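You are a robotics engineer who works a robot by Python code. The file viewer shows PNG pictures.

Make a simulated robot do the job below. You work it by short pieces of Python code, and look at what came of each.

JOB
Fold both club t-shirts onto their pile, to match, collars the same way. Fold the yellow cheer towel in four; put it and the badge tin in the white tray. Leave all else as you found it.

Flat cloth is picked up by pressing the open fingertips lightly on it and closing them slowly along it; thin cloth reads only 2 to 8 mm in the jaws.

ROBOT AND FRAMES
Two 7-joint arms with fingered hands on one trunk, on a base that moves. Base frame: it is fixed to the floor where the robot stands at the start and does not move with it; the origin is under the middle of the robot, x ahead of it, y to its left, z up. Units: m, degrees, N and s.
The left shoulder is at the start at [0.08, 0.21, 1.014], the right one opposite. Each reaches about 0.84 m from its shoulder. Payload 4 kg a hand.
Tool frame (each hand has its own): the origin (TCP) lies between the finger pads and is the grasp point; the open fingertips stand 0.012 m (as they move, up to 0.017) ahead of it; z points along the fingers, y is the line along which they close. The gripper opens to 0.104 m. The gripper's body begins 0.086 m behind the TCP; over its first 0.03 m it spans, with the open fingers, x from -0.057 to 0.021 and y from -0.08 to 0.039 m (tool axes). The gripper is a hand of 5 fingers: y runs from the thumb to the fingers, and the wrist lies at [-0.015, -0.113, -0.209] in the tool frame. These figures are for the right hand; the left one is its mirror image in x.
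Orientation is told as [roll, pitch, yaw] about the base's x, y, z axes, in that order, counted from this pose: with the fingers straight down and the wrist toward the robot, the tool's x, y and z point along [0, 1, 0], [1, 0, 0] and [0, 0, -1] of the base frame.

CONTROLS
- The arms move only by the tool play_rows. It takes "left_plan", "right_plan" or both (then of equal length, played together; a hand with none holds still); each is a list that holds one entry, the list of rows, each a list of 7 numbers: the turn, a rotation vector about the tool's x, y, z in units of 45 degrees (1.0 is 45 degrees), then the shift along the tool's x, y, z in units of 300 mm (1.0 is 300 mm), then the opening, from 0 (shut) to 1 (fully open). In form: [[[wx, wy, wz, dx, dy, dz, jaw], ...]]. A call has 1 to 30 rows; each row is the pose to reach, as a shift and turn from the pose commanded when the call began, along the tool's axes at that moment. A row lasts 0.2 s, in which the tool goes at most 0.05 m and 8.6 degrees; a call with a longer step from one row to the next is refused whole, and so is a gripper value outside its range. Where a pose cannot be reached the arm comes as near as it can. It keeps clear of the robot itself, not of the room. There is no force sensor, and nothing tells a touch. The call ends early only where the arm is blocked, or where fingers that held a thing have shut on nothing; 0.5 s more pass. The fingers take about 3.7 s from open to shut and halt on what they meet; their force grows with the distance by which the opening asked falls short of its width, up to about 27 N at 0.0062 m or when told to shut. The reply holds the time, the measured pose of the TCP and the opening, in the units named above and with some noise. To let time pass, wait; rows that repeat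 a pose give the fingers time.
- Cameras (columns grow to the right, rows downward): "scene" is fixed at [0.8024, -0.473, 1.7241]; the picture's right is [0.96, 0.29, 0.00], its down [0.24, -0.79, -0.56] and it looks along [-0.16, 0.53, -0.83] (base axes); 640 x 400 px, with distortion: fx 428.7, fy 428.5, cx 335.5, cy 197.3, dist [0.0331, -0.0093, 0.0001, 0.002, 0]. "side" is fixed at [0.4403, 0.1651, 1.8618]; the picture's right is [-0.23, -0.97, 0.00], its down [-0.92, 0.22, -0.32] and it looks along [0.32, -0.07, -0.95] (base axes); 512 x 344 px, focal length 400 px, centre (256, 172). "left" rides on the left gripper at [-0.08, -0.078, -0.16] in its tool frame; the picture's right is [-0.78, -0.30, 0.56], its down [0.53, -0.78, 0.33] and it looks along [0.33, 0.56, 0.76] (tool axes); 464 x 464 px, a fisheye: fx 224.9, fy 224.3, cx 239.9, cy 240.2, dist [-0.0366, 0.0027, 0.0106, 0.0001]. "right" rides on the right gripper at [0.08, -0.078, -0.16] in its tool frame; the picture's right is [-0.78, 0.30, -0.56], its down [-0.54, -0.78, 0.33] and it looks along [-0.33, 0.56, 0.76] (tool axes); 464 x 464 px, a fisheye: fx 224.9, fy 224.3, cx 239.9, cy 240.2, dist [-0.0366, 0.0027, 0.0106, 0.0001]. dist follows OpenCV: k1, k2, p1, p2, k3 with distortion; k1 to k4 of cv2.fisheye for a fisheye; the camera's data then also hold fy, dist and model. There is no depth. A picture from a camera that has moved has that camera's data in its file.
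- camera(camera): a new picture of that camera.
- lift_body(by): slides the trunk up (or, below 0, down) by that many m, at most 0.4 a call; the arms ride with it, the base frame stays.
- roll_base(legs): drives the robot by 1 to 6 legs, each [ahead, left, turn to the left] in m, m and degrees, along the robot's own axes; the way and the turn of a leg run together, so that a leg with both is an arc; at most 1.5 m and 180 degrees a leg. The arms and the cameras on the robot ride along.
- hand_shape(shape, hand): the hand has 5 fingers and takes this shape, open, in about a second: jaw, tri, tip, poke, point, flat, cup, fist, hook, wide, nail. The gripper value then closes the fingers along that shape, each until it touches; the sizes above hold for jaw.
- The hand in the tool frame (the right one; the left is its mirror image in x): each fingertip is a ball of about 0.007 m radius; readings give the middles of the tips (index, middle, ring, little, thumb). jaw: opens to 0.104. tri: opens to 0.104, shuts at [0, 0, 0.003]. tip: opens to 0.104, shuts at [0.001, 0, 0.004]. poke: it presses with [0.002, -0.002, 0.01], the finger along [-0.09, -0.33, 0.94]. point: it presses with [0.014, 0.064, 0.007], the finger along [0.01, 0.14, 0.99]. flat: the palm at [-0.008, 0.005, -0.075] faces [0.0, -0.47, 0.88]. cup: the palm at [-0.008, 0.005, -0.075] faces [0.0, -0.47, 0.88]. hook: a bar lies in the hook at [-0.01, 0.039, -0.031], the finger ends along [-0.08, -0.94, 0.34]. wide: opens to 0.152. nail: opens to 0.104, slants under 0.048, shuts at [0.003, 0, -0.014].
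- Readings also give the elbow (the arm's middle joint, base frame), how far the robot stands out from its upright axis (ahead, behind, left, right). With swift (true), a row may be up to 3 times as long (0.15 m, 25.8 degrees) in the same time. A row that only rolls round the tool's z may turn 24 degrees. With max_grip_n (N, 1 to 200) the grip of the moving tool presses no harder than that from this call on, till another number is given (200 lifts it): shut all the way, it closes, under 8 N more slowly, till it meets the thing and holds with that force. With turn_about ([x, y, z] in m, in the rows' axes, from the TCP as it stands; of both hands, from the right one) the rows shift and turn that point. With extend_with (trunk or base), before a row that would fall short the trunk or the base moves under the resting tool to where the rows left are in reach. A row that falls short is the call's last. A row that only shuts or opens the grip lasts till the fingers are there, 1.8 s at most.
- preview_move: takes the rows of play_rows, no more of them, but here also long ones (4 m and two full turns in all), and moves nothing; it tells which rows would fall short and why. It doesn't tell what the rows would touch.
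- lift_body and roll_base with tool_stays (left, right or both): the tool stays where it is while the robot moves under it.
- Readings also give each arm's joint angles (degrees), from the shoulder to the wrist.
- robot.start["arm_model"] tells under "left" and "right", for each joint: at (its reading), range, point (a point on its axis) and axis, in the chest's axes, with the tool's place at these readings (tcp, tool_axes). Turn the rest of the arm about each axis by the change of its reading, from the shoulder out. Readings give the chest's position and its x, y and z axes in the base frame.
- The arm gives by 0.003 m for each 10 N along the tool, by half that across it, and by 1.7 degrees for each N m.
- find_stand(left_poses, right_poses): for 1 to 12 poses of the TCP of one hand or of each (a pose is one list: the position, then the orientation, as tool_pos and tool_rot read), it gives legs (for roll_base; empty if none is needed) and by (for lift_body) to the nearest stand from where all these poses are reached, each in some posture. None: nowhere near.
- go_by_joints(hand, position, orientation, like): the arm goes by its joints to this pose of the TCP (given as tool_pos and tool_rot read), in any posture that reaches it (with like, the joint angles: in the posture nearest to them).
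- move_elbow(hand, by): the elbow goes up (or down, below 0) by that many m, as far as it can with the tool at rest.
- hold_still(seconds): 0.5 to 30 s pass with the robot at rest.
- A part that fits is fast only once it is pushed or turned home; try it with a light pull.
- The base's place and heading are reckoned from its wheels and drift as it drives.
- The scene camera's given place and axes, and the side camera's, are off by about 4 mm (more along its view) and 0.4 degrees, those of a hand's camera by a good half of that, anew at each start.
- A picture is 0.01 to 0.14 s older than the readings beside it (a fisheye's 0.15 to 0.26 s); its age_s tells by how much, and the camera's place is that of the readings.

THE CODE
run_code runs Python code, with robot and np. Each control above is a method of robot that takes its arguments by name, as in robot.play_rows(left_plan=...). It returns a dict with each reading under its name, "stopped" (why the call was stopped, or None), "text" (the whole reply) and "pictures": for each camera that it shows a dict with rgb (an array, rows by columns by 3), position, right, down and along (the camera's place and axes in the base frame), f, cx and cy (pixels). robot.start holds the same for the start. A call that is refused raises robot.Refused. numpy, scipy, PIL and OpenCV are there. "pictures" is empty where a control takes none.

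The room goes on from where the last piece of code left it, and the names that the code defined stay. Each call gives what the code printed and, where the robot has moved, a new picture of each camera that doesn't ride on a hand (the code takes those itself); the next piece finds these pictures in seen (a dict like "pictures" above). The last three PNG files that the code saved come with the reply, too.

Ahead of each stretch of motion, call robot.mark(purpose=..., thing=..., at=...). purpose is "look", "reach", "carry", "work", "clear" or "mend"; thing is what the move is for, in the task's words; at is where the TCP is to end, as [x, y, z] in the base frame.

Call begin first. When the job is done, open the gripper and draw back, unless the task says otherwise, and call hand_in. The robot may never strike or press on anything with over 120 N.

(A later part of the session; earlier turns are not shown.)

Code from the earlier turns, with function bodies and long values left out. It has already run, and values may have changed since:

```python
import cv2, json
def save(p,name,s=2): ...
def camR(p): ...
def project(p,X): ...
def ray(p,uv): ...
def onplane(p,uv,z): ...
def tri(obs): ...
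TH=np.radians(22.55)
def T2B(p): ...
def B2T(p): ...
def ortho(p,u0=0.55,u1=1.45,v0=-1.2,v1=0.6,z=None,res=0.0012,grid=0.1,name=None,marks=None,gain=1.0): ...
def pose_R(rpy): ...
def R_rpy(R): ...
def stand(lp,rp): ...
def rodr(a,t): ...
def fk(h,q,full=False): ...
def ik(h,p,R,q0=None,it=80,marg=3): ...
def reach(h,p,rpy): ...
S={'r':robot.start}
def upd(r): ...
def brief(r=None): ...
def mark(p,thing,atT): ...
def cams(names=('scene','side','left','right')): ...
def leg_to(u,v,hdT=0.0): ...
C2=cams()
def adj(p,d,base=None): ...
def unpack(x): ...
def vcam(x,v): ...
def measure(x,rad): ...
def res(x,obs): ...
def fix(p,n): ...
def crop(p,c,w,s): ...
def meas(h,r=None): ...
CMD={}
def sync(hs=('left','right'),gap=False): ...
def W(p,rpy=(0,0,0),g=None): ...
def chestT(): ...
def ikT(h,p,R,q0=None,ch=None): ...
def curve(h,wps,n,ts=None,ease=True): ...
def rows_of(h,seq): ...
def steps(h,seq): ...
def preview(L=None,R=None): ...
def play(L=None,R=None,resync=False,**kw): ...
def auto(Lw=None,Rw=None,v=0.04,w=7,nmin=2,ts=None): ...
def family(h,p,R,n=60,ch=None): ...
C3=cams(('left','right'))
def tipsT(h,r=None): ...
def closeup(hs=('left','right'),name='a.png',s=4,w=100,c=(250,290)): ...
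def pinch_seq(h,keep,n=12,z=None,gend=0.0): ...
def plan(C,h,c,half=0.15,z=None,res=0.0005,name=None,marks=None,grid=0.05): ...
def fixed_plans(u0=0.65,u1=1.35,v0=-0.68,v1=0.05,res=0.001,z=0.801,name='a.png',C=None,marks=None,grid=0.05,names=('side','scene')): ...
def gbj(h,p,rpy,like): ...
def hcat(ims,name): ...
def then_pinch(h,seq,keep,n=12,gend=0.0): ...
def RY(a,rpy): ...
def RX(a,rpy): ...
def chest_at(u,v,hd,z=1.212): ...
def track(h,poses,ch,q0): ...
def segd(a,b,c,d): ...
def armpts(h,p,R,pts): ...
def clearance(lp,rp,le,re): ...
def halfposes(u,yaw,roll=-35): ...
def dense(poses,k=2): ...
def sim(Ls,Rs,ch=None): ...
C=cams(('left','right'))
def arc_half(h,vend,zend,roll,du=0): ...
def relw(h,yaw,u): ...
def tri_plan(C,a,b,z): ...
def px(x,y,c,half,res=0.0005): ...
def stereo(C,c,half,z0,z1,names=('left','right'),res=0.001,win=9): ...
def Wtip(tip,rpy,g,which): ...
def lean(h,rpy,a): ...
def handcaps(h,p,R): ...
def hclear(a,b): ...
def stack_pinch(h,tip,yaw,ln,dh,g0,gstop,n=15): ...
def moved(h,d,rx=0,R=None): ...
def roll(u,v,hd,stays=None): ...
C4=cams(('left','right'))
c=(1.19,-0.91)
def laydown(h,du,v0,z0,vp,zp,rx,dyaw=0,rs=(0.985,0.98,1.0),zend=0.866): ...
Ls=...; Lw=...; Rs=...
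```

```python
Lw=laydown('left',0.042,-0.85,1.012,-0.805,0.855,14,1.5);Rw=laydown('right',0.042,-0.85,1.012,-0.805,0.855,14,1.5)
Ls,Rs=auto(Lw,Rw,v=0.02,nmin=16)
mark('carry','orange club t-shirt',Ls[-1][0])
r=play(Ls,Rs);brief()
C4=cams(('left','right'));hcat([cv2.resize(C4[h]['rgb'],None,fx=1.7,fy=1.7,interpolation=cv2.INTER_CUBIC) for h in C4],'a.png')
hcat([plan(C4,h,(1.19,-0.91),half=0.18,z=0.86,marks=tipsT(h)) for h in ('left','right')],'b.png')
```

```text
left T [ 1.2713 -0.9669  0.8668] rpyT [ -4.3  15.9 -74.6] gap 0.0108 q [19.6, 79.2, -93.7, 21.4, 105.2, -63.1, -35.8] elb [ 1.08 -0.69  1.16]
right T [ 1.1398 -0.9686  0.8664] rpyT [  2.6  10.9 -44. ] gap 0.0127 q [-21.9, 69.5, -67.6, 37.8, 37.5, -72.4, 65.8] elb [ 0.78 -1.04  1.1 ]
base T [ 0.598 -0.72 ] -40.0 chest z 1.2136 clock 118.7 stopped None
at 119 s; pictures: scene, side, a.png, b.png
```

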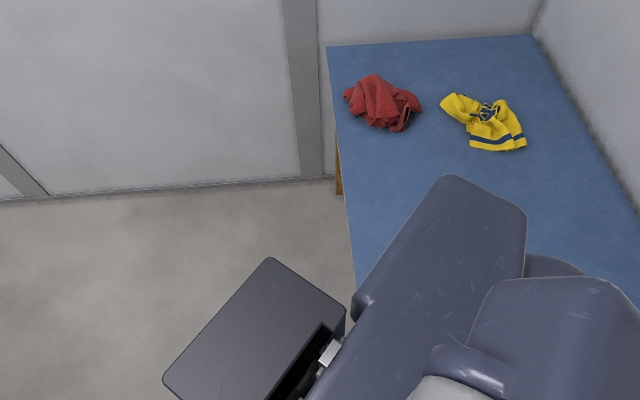

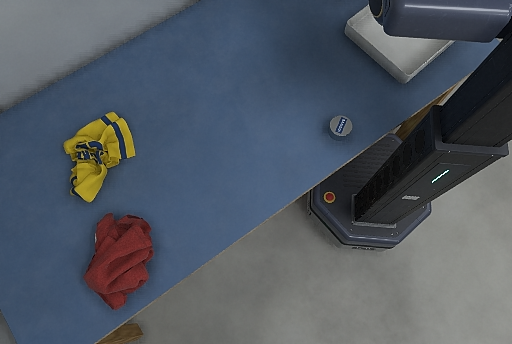

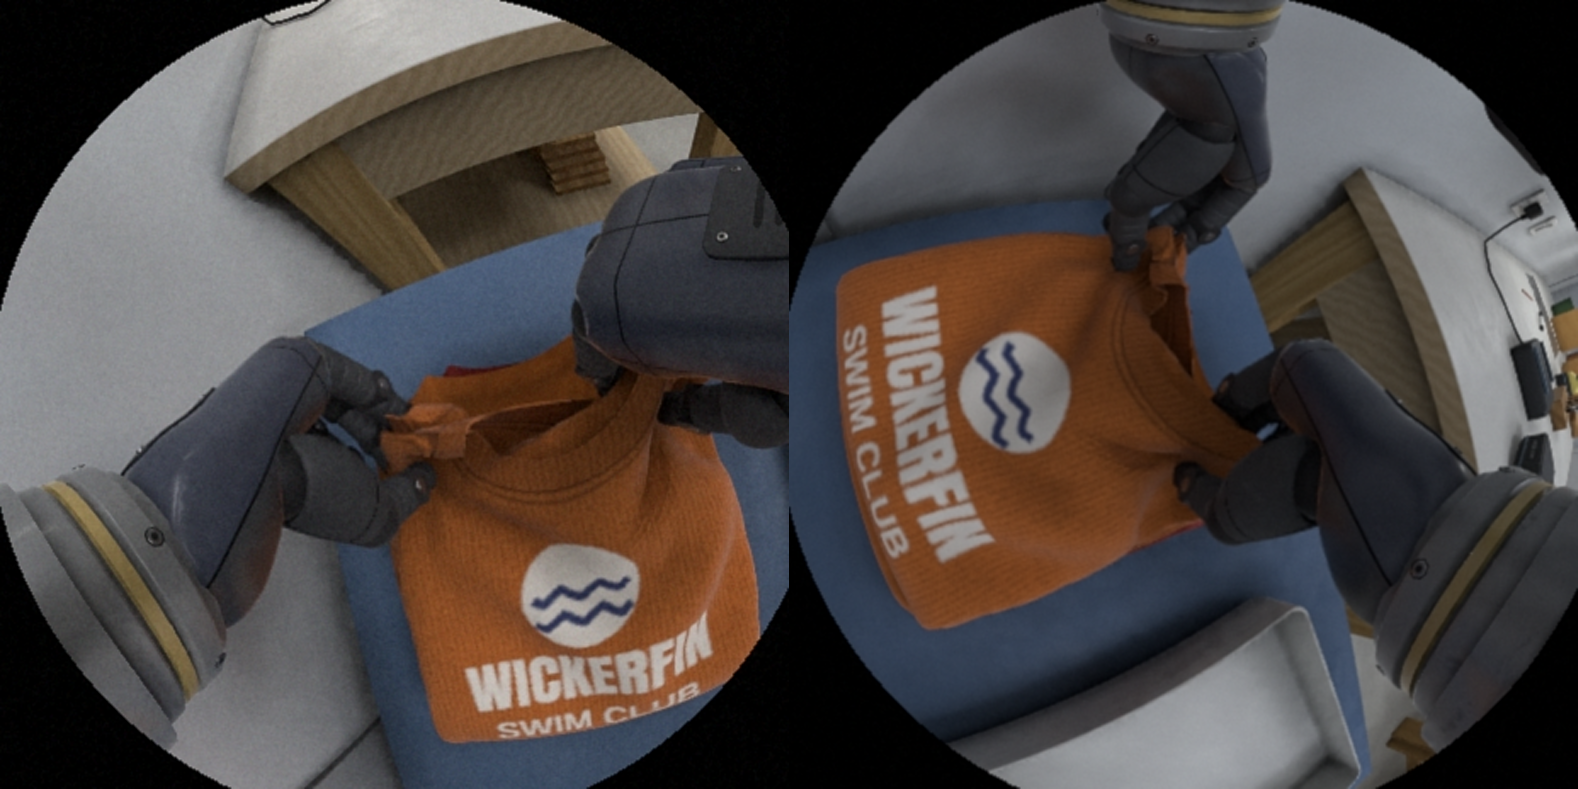

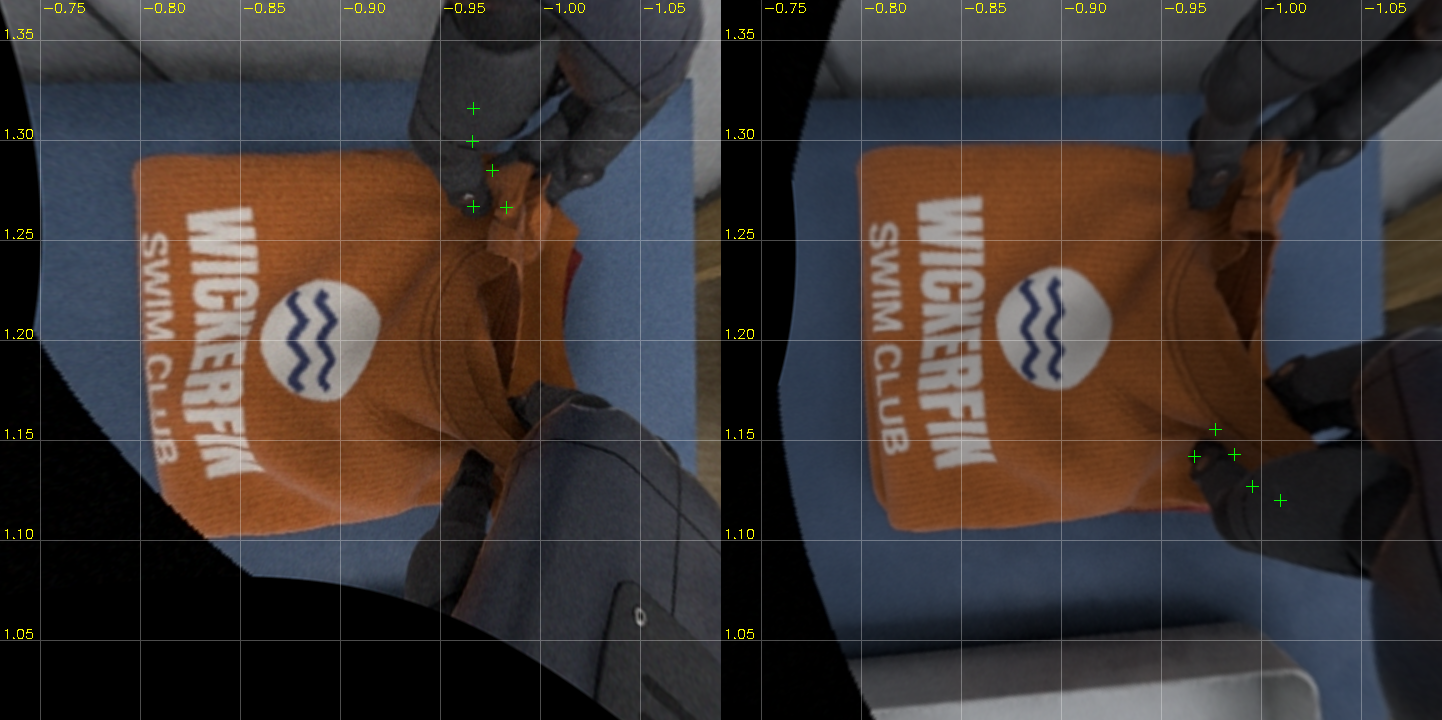

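```python
def thumb_of(h,ge):
    p,R,_=CMD[h];return p+R@np.array([0,-(ge/2+0.008),0.003])
def release_stack(h,yaw,ln,ge=0.014,dz=-0.006):
    t=thumb_of(h,ge);y=pose_R((0,0,yaw))[:,1];w0=Wtip(t+[0,0,dz],CMD[h][1],ge,'thumb')
    return [(w0[0],w0[1],0.012),Wtip(t+[0,0,dz]+0.003*y,lean(h,(0,3,yaw),ln),0.035,'thumb'),Wtip(t+[0,0,dz+0.003]+0.008*y,lean(h,(0,-8,yaw),ln),0.055,'thumb'),Wtip(t+[0,0,0.045]+0.012*y,lean(h,(0,-8,yaw),ln),0.055,'thumb')]
Ls,Rs=auto(release_stack('left',-74,4),release_stack('right',-44,0),v=0.02,nmin=14,ts=[.15,.45,.72,1]);print(preview(Ls,Rs)[:60],min(hclear(a,b) for a,b in zip(Ls,Rs)))
mark('clear','orange club t-shirt',Ls[-1][0])
r=play(Ls,Rs,resync=True);brief()
C4=cams(('left','right'));hcat([cv2.resize(C4[h]['rgb'],None,fx=1.7,fy=1.7,interpolation=cv2.INTER_CUBIC) for h in C4],'a.png')
hcat([plan(C4,h,(1.19,-0.91),half=0.18,z=0.865,marks=tipsT(h)) for h in ('left','right')],'b.png')
```

```text
every row is in reach
left fingertips at the last pose, as n 0.017192285447538463
left T [ 1.2792 -0.9971  0.92  ] rpyT [ -3.9  -7.8 -74.2] gap 0.0551 q [36.0, 77.9, -88.8, 45.6, 109.1, -44.6, -36.7] elb [ 1.09 -0.61  1.15]
right T [ 1.1627 -0.9899  0.919 ] rpyT [  0.   -8.2 -44. ] gap 0.0545 q [-19.7, 71.8, -75.9, 48.2, 23.3, -74.4, 77.2] elb [ 0.78 -1.05  1.12]
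base T [ 0.598 -0.72 ] -40.0 chest z 1.2127 clock 123.5 stopped None
at 124 s; pictures: scene, side, a.png, b.png
```

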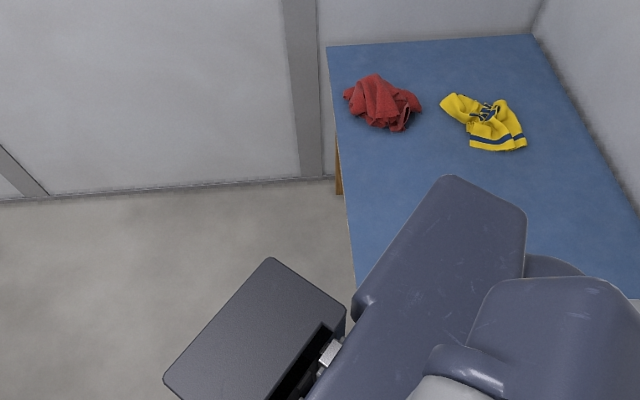

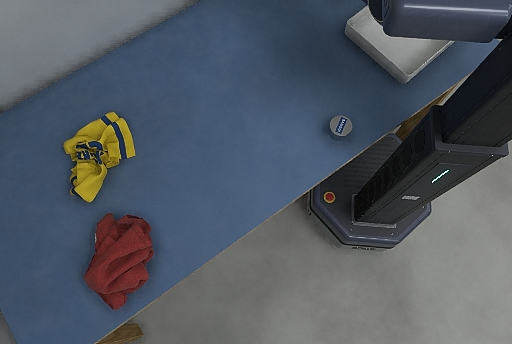

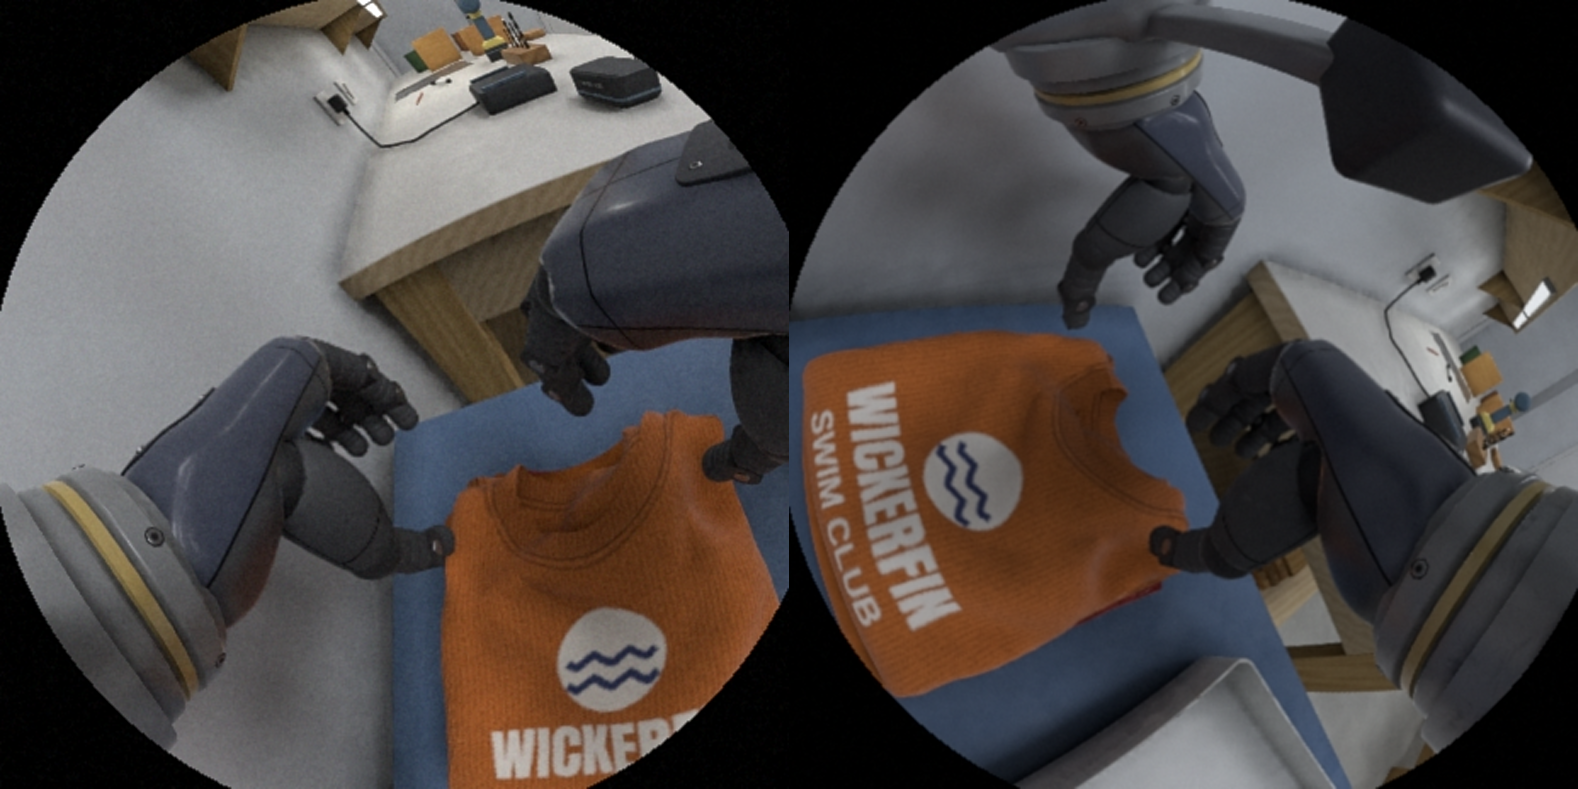

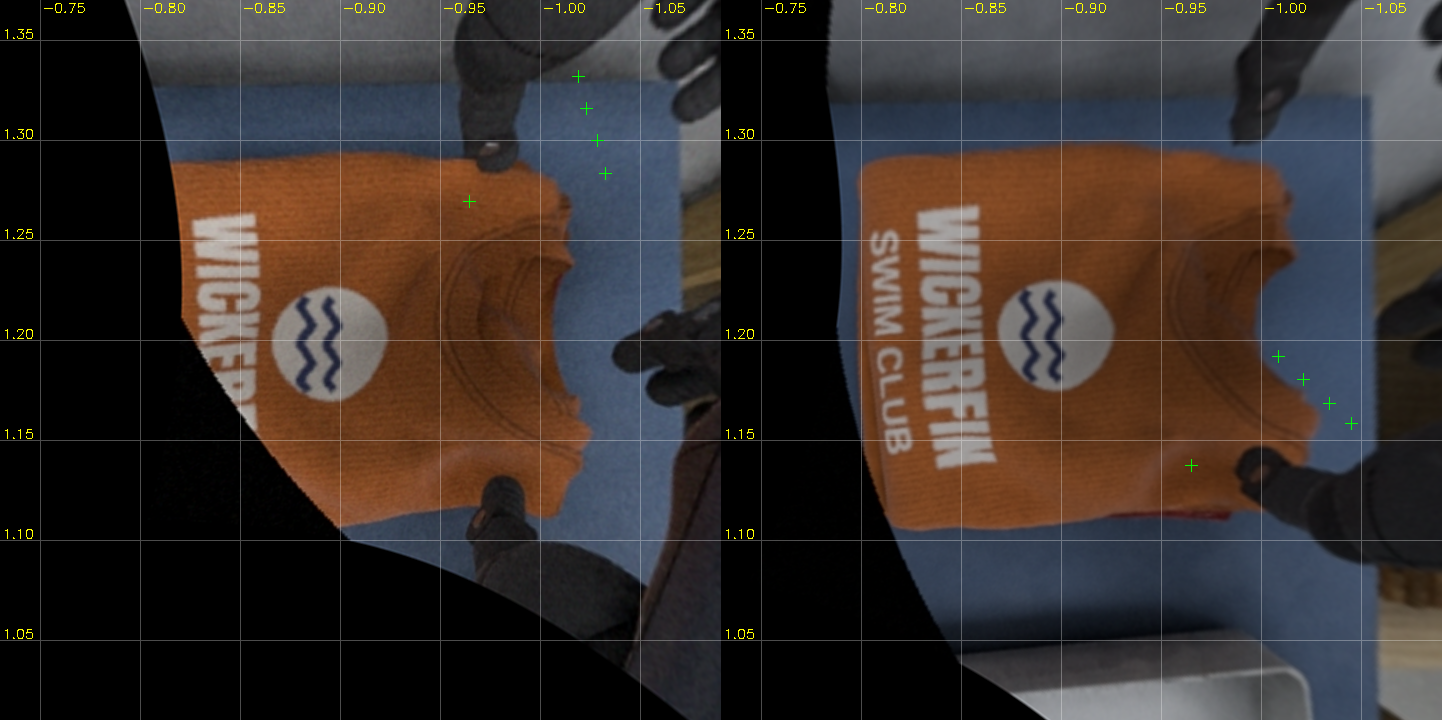

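```python
def avg(n,k=6):
    ps=[robot.camera(camera=n)['pictures'][n] for i in range(k)];p=dict(ps[0]);p['rgb']=np.mean([np.asarray(q['rgb'],float) for q in ps],0);return p
def enh(im,g=1.5,gam=0.85,sh=0.8,sg=5):
    im=np.asarray(im,np.float32);b=cv2.GaussianBlur(im,(0,0),sg);im=im+sh*(im-b)
    return (255*np.clip(im*g/255,0,1)**gam).astype(np.uint8)
def cropf(p,c,w,s):
    im=np.asarray(p['rgb']).astype(np.float32);M=np.array([[s,0,-(c[0]-w)*s],[0,s,-(c[1]-w)*s]],float)
    return cv2.warpAffine(im,M,(int(2*w*s),int(2*w*s)),flags=cv2.INTER_LANCZOS4)
def zoomat(p,n,X,w,size=780,**k):
    c=project(fix(p,n),T2B(X))[0];return enh(cropf(p,c,w,size/2/w),**k)
A={n:avg(n) for n in ('side','scene')}
hcat([zoomat(A['side'],'side',[0.79,0.2,0.83],56),zoomat(A['scene'],'scene',[0.79,0.2,0.83],45)],'a.png')
hcat([zoomat(C2['left'],'left',[0.79,0.2,0.83],36),zoomat(C['left'] if False else C3['left'],'left',[1.08,0.11,0.83],70)],'b.png')
```

```text
at 124 s; pictures: a.png, b.png
```

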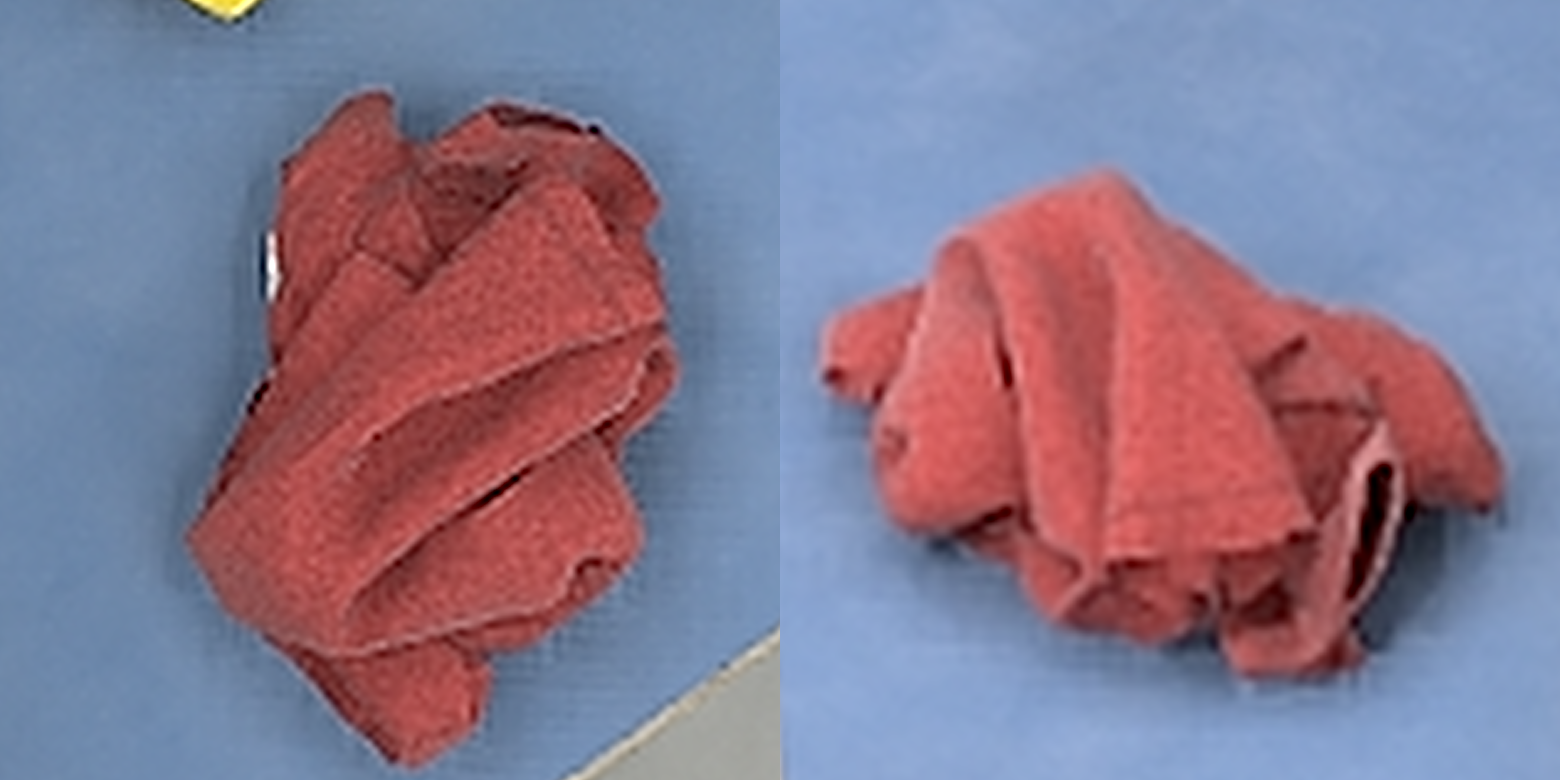

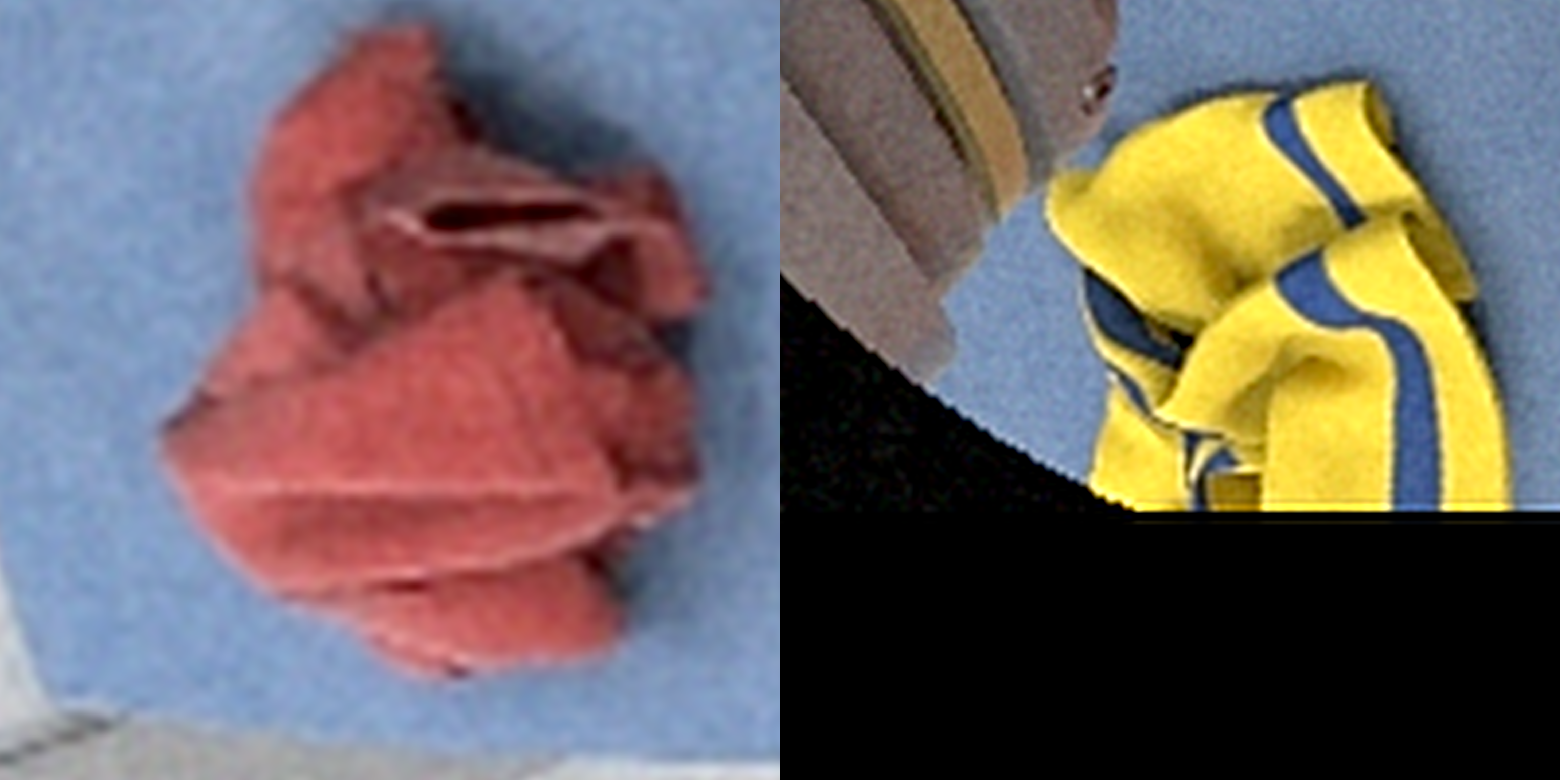

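```python
def unzoom(p,n,X,w,xy,size=780):
    c=project(fix(p,n),T2B(X))[0];s=size/2/w;return (c[0]-w+xy[0]/s,c[1]-w+xy[1]/s)
def tri_z(*obs):
    X,e=tri([(fix(p,n),unzoom(p,n,X0,w,xy)) for p,n,X0,w,xy in obs]);return B2T(X).round(3),np.round(e,1)
X0=[0.79,0.2,0.83]
for nm,a,b in (('hemA',(572,175),(532,530)),('hem pleat',(665,325),(327,555)),('low pleat',(672,345),(280,615)),('top',(192,538),(330,172)),('sleeve top',(492,108),(605,425)),('edge',(358,255),(525,340))):
    print(nm,tri_z((A['side'],'side',X0,56,a),(A['scene'],'scene',X0,45,b)))
def legpath(lg,n=12):
    b=S['r']['robot x, y, heading'];p=B2T([b[0],b[1],0])[:2];h=np.radians(b[2])-TH;out=[]
    for i in range(n):
        hm=h+np.radians(lg[2])/n/2;p=p+np.array([[np.cos(hm),-np.sin(hm)],[np.sin(hm),np.cos(hm)]])@np.array(lg[:2])/n;h+=np.radians(lg[2])/n
        col=max(p[0]-0.07*np.cos(h)+s*0.1*np.sin(h) for s in (-1,1));out.append((*p.round(2),round(np.degrees(h)),round(col,3)))
    return np.array(out)
print(legpath(leg_to(0.38,-0.1,22)))
```

```text
hemA (array([0.815, 0.103, 0.855]), array([1.5, 1.4]))
hem pleat (array([0.75 , 0.105, 0.849]), array([1.3, 1.2]))
low pleat (array([0.743, 0.109, 0.82 ]), array([1.2, 1.1]))
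top (array([0.777, 0.274, 0.863]), array([0.4, 0.3]))
sleeve top (array([0.837, 0.109, 0.894]), array([0.6, 0.6]))
edge (array([0.828, 0.178, 0.868]), array([0.4, 0.3]))
[[  0.61   -0.66  -35.      0.607]
 [  0.61   -0.61  -30.      0.6  ]
 [  0.61   -0.55  -24.      0.588]
 [  0.6    -0.49  -19.      0.57 ]
 [  0.59   -0.43  -14.      0.548]
 [  0.58   -0.38   -9.      0.522]
 [  0.55   -0.33   -4.      0.49 ]
 [  0.53   -0.28    1.      0.46 ]
 [  0.5    -0.23    7.      0.438]
 [  0.46   -0.18   12.      0.413]
 [  0.42   -0.14   17.      0.385]
 [  0.38   -0.1    22.      0.352]]
at 124 s; pictures: none, as the robot has not moved
```

```python
def RB(x,y,z,rpy,g=None):
    """waypoint given in the robot's own frame"""
    b=S['r']['robot x, y, heading'];o=B2T([b[0],b[1],0]);Rz=rodr([0,0,1],np.radians(b[2])-TH);return W(o+Rz@np.array([x,y,z]),Rz@pose_R(rpy),g)
mark('reach','red club t-shirt',[0.81,0.11,1.0])
Ls,Rs=auto([moved('left',[-0.03,0.04,0.06]),RB(0.47,0.21,1.03,(0,0,-15),0.05)],[moved('right',[-0.05,0.0,0.06]),RB(0.44,-0.09,1.01,(0,0,15),0.05)],v=0.042,nmin=8,ts=[.3,1]);sim(Ls,Rs);print(preview(Ls,Rs)[:40],min(hclear(a,b) for a,b in zip(Ls,Rs)))
r=play(Ls,Rs,resync=True);brief()
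r=roll(0.38,-0.1,22);brief()
A=dict(left=avg('left',4),right=avg('right',4))
hcat([enh(cv2.resize(A[h]['rgb'].astype(np.float32),None,fx=1.7,fy=1.7,interpolation=cv2.INTER_CUBIC),g=1.3) for h in A],'a.png')
hcat([zoomat(A[h],h,X0,85) for h in A],'b.png')
```

```text
left err 0.0000 margin 10 lowest elbow [ 1.09 -0.6   1.16] end q [ 65. 114. -99. 116.  82. -43.  46.] elb [ 1.04 -0.47  1.34]
right err 0.0000 margin 20 lowest elbow [ 0.56 -1.2   1.09] end q [ 40.  66. -73. 121.  45. -93.  50.] elb [ 0.56 -1.2   1.09]
clear 0.010
every row is in reach
left fingertips at 0.007749575193168098
left T [ 1.0933 -0.8609  1.0297] rpyT [ -0.2  -0.3 -54.6] gap 0.0513 q [67.2, 100.0, -90.0, 116.1, 74.7, -55.6, 42.4] elb [ 1.05 -0.46  1.27]
right T [ 0.8776 -1.0721  1.01  ] rpyT [  0.1   0.  -25.2] gap 0.0502 q [40.3, 66.8, -74.1, 120.8, 45.4, -93.0, 51.7] elb [ 0.55 -1.21  1.09]
base T [ 0.599 -0.72 ] -40.0 chest z 1.2134 clock 126.3 stopped None
left T [0.7149 0.2869 1.0298] rpyT [-0.1 -0.3  8.6] gap 0.0513 q [66.9, 93.8, -86.2, 116.1, 72.1, -61.6, 40.2] elb [0.33 0.43 1.23]
right T [ 8.0670e-01 -8.0000e-04  1.0101e+00] rpyT [ 0.2  0.1 38. ] gap 0.0502 q [40.2, 67.0, -74.0, 120.7, 45.5, -93.1, 51.7] elb [ 0.78 -0.35  1.09]
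base T [ 0.365 -0.09 ] 23.2 chest z 1.2132 clock 131.2 stopped None
at 131 s; pictures: scene, side, a.png, b.png
```

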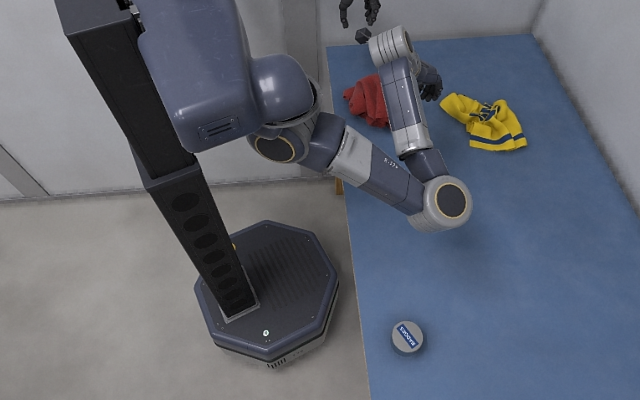

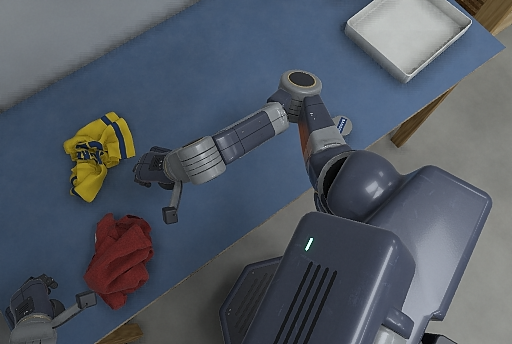

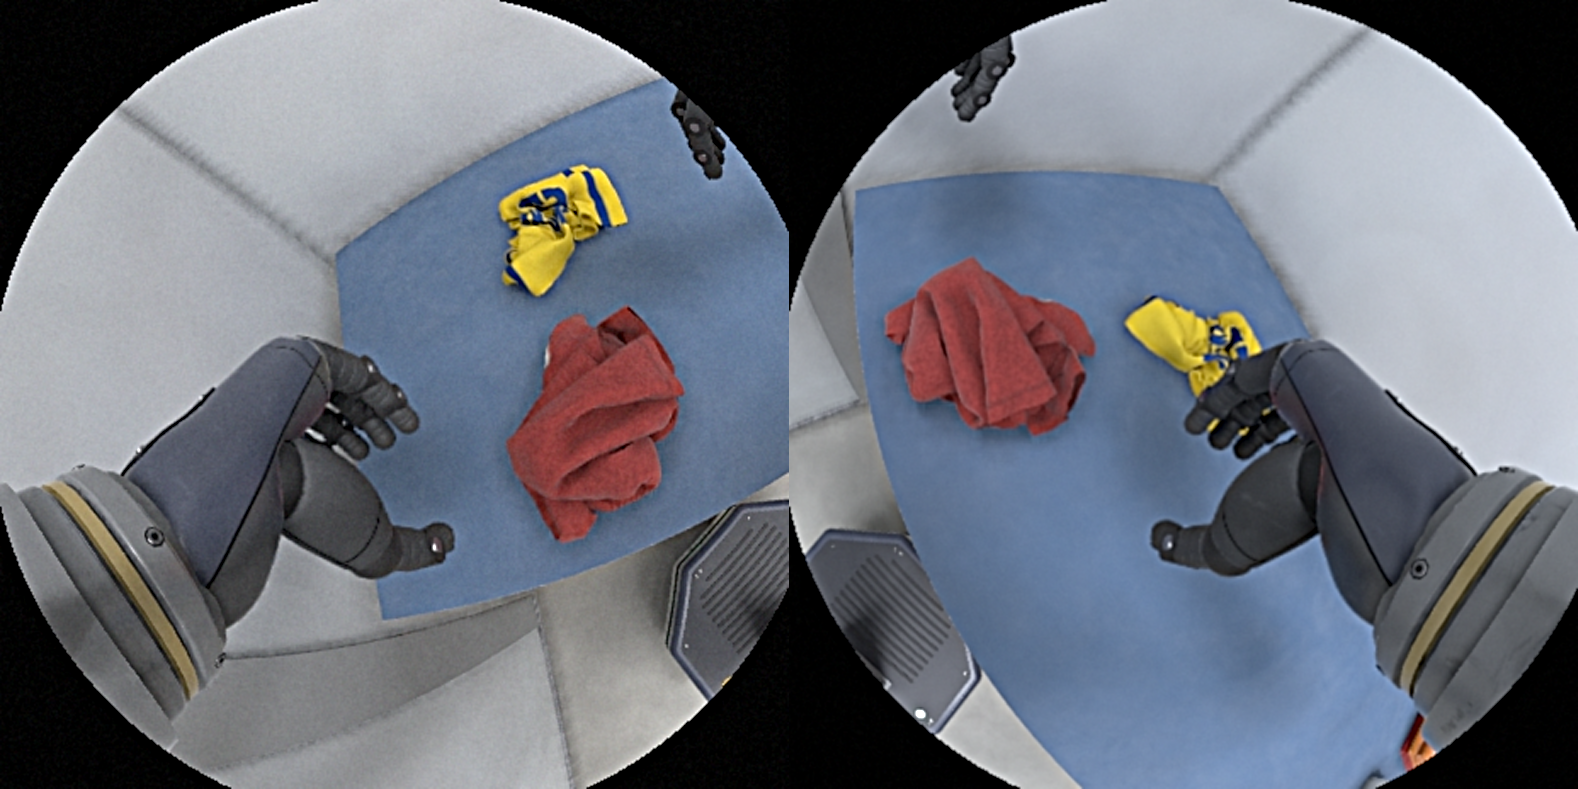

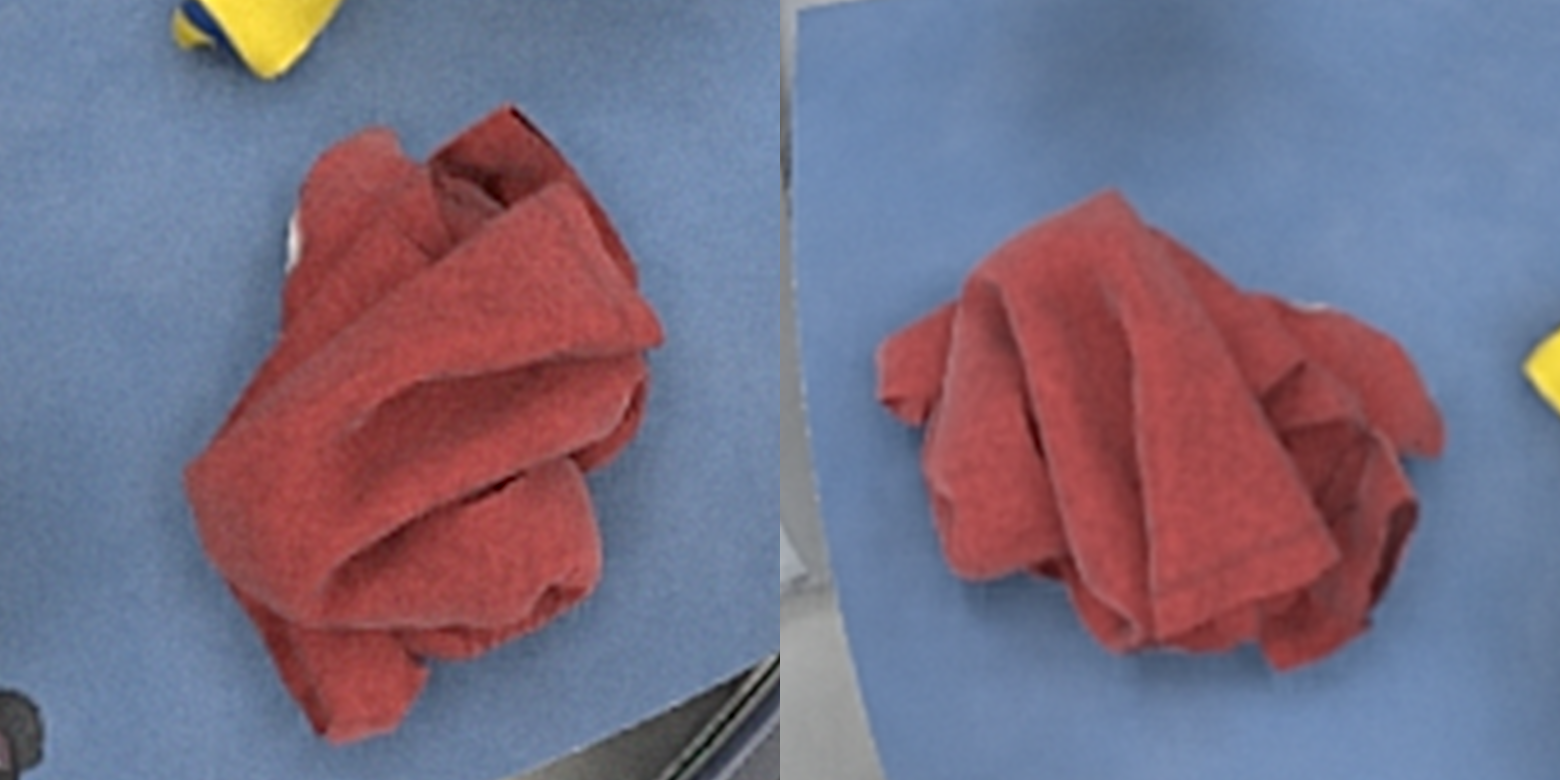

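```python
for nm,a,b in (('hemA',(572,182),(558,553)),('hem pleat',(662,345),(375,637)),('top',(186,468),(335,190)),('sleeve top',(512,105),(638,502)),('edge',(392,222),(525,362)),('sl root',(430,160),(590,430))):
    print(nm,tri_z((A['left'],'left',X0,85,a),(A['right'],'right',X0,85,b)))
def hmap(A,c,half,z0=0.795,z1=0.92,names=('left','right'),name='a.png',ref=0,win=9,qmin=0.4,scale=3):
    Z,Q=stereo(A,c,half,z0,z1,names=names,win=win)
    Zm=cv2.medianBlur(Z.astype(np.float32),5)
    im=cv2.applyColorMap(((Zm-z0)/(z1-z0)*255).astype(np.uint8),cv2.COLORMAP_TURBO)[...,::-1].copy();im[Q<qmin]=0
    us=np.arange(c[0]+half,c[0]-half,-0.001);vs=np.arange(c[1]+half,c[1]-half,-0.001);V,U=np.meshgrid(vs,us)
    p=fix(A[names[ref]],names[ref]);uv=project(p,T2B(np.stack([U.ravel(),V.ravel(),Zm.ravel()],1))).astype(np.float32)
    tex=enh(cv2.remap(np.asarray(p['rgb'],np.float32),uv[:,0].reshape(U.shape),uv[:,1].reshape(U.shape),cv2.INTER_CUBIC),sg=2)
    ims=[cv2.resize(i,None,fx=scale,fy=scale,interpolation=0) for i in (im,tex)]
    for i in ims:
        for u in np.arange(np.ceil((c[0]-half)/.05)*.05,c[0]+half,.05):
            r_=int((c[0]+half-u)*1000*scale);cv2.line(i,(0,r_),(2000,r_),(255,255,255),1);cv2.putText(i,'%.2f'%u,(2,r_-2),0,.5,(255,255,0),1)
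        for v in np.arange(np.ceil((c[1]-half)/.05)*.05,c[1]+half,.05):
            r_=int((c[1]+half-v)*1000*scale);cv2.line(i,(r_,0),(r_,2000),(255,255,255),1);cv2.putText(i,'%.2f'%v,(r_+2,14),0,.5,(255,255,0),1)
    H=ims[0].shape[0];bar=cv2.applyColorMap(np.linspace(255,0,H).astype(np.uint8)[:,None].repeat(50,1),cv2.COLORMAP_TURBO)[...,::-1].copy()
    for z in np.arange(np.ceil(z0/.02)*.02,z1,.02): cv2.putText(bar,'%.2f'%z,(2,int((z1-z)/(z1-z0)*H)+4),0,.5,(255,255,255),1)
    hcat([ims[0],bar,ims[1]],name);return Zm
Zm=hmap(A,(0.79,0.18),0.13,ref=1)
hcat([zoomat(A[h],h,[0.81,0.11,0.85],36) for h in A],'b.png')
```

```text
hemA (array([0.816, 0.108, 0.866]), array([0.8, 0.8]))
hem pleat (array([0.752, 0.104, 0.852]), array([0.4, 0.4]))
top (array([0.781, 0.275, 0.863]), array([0.6, 0.6]))
sleeve top (array([0.847, 0.114, 0.876]), array([0.1, 0.1]))
edge (array([0.827, 0.174, 0.876]), array([0.1, 0.1]))
sl root (array([0.848, 0.149, 0.863]), array([0.7, 0.7]))
at 131 s; pictures: a.png, b.png
```

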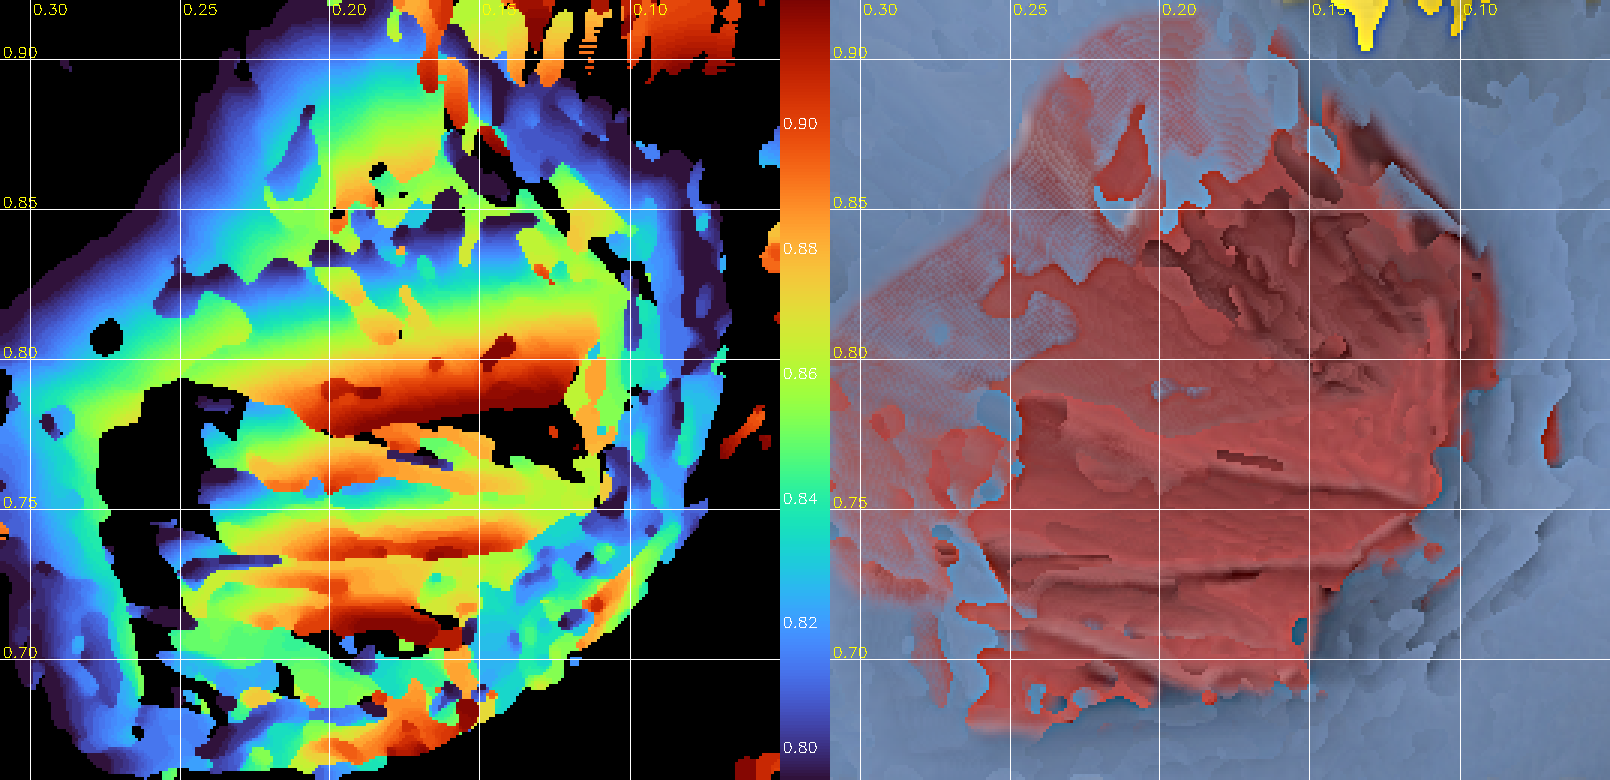

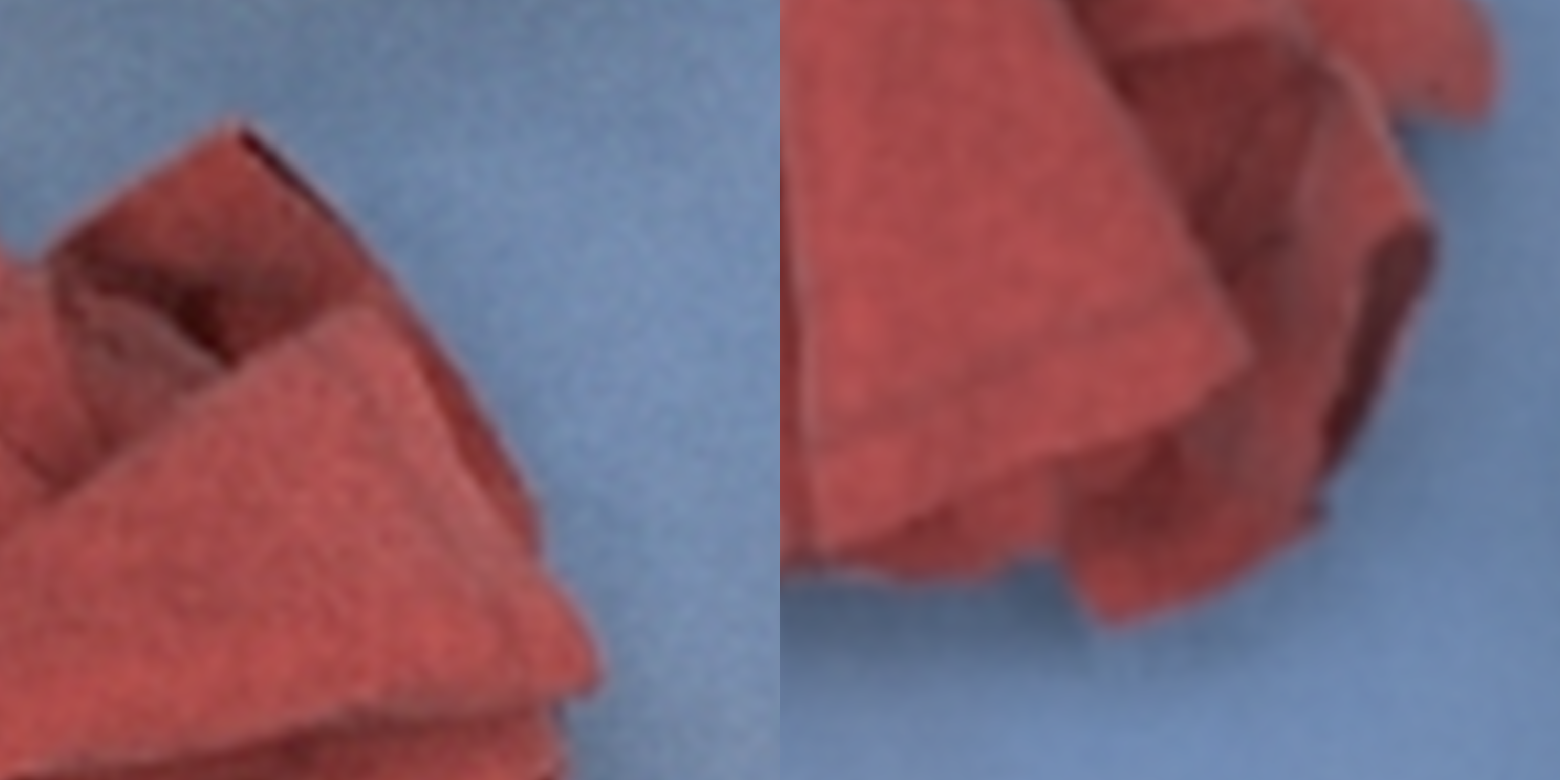

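```python
mark('reach','red club t-shirt',[0.8,0.122,0.865])
o=(0,30,10)
_,Rs=auto(None,[W([0.815,0.07,0.965],(0,18,22),0.042),Wtip([0.834,0.124,0.895],o,0.04,'fingers')],v=0.035,nmin=8);sim(None,Rs)
print(min(hclear(CMD['left'],b) for b in Rs),preview(None,Rs)[:30])
r=play(None,Rs,resync=True);brief();print(tipsT('right').round(3))
A=dict(left=avg('left',3),right=avg('right',3))
X1=[0.81,0.12,0.865]
hcat([zoomat(A['left'],'left',X1,50),zoomat(A['right'],'right',X1,90)],'b.png')
```

```text
right err 0.0000 margin 15 lowest elbow [ 0.79 -0.19  1.09] end q [  6.  67. -69.  70.  54. -98.  69.] elb [ 0.79 -0.19  1.09]
0.07054060050606978 every row is in reach
right fi
left T [0.7133 0.2882 1.0299] rpyT [-0.2 -0.3  8.5] gap 0.0513 q [67.1, 93.8, -86.1, 116.2, 72.0, -61.6, 40.3] elb [0.33 0.43 1.23]
right T [0.811  0.1214 0.9132] rpyT [ 0.  29.9 10. ] gap 0.0416 q [5.7, 66.6, -68.6, 70.6, 53.5, -98.0, 69.8] elb [ 0.79 -0.19  1.09]
base T [ 0.365 -0.09 ] 23.2 chest z 1.2135 clock 133.3 stopped None
[[0.831 0.131 0.896]
 [0.835 0.114 0.896]
 [0.84  0.098 0.899]
 [0.85  0.084 0.908]
 [0.785 0.117 0.924]]
at 133 s; pictures: scene, side, b.png
```

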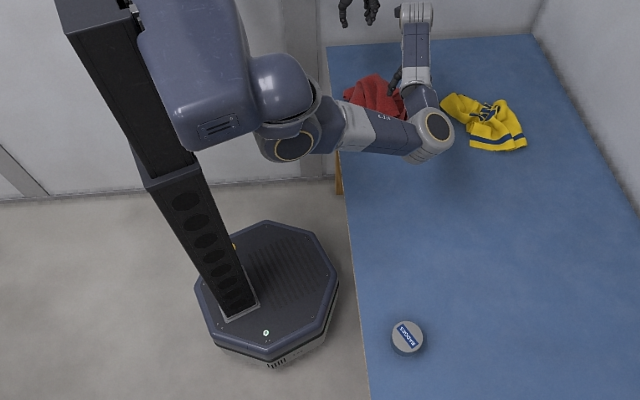

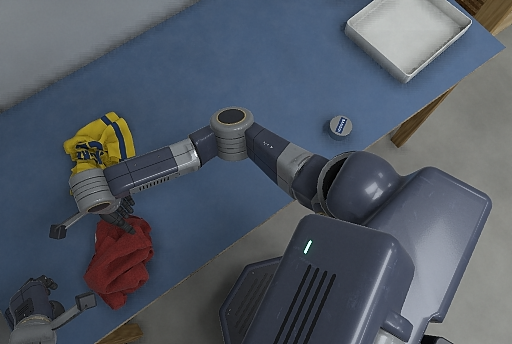

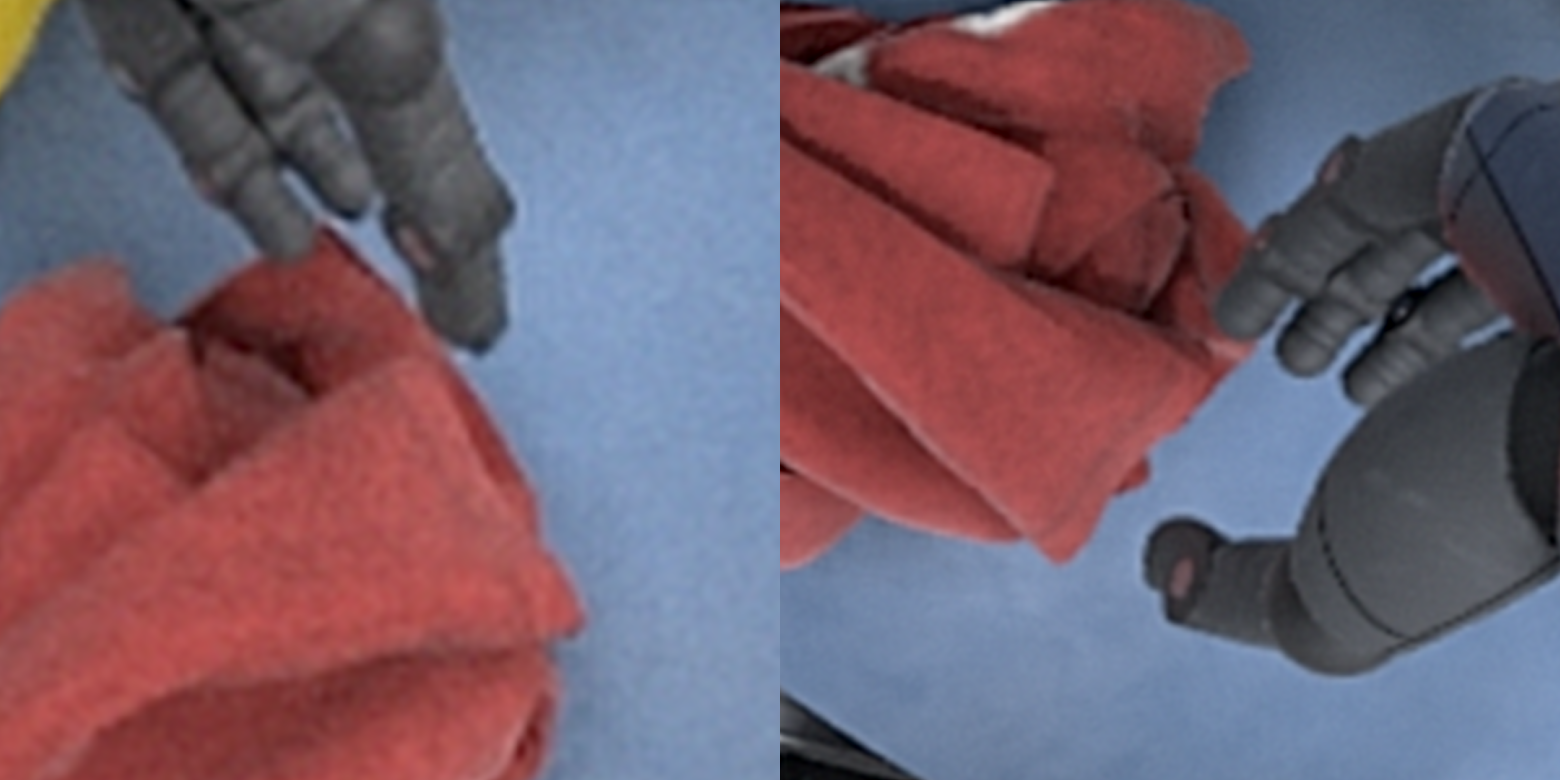

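```python
o=(0,32,8)
_,s1=auto(None,[Wtip([0.831,0.128,0.85],o,0.04,'fingers')],v=0.02,nmin=4)
old=CMD['right'];CMD['right']=s1[-1];s2=curve('right',[W([0.796,0.127,0.861],o,0.0)],9,ease=False);CMD['right']=old
r=play(None,s1+s2+[s2[-1]]);brief()
A=dict(left=avg('left',3),right=avg('right',3))
hcat([zoomat(A['left'],'left',X1,50),zoomat(A['right'],'right',X1,90)],'b.png')
```

```text
left T [0.7133 0.2882 1.0299] rpyT [-0.2 -0.3  8.5] gap 0.0513 q [67.1, 93.8, -86.1, 116.2, 72.0, -61.6, 40.3] elb [0.33 0.43 1.23]
right T [0.7963 0.1267 0.8609] rpyT [-0.3 31.9  8. ] gap 0.0054 q [3.9, 61.0, -69.9, 67.1, 50.6, -93.5, 71.1] elb [ 0.77 -0.18  1.06]
base T [ 0.365 -0.09 ] 23.2 chest z 1.2135 clock 136.6 stopped None
at 137 s; pictures: scene, side, b.png
```

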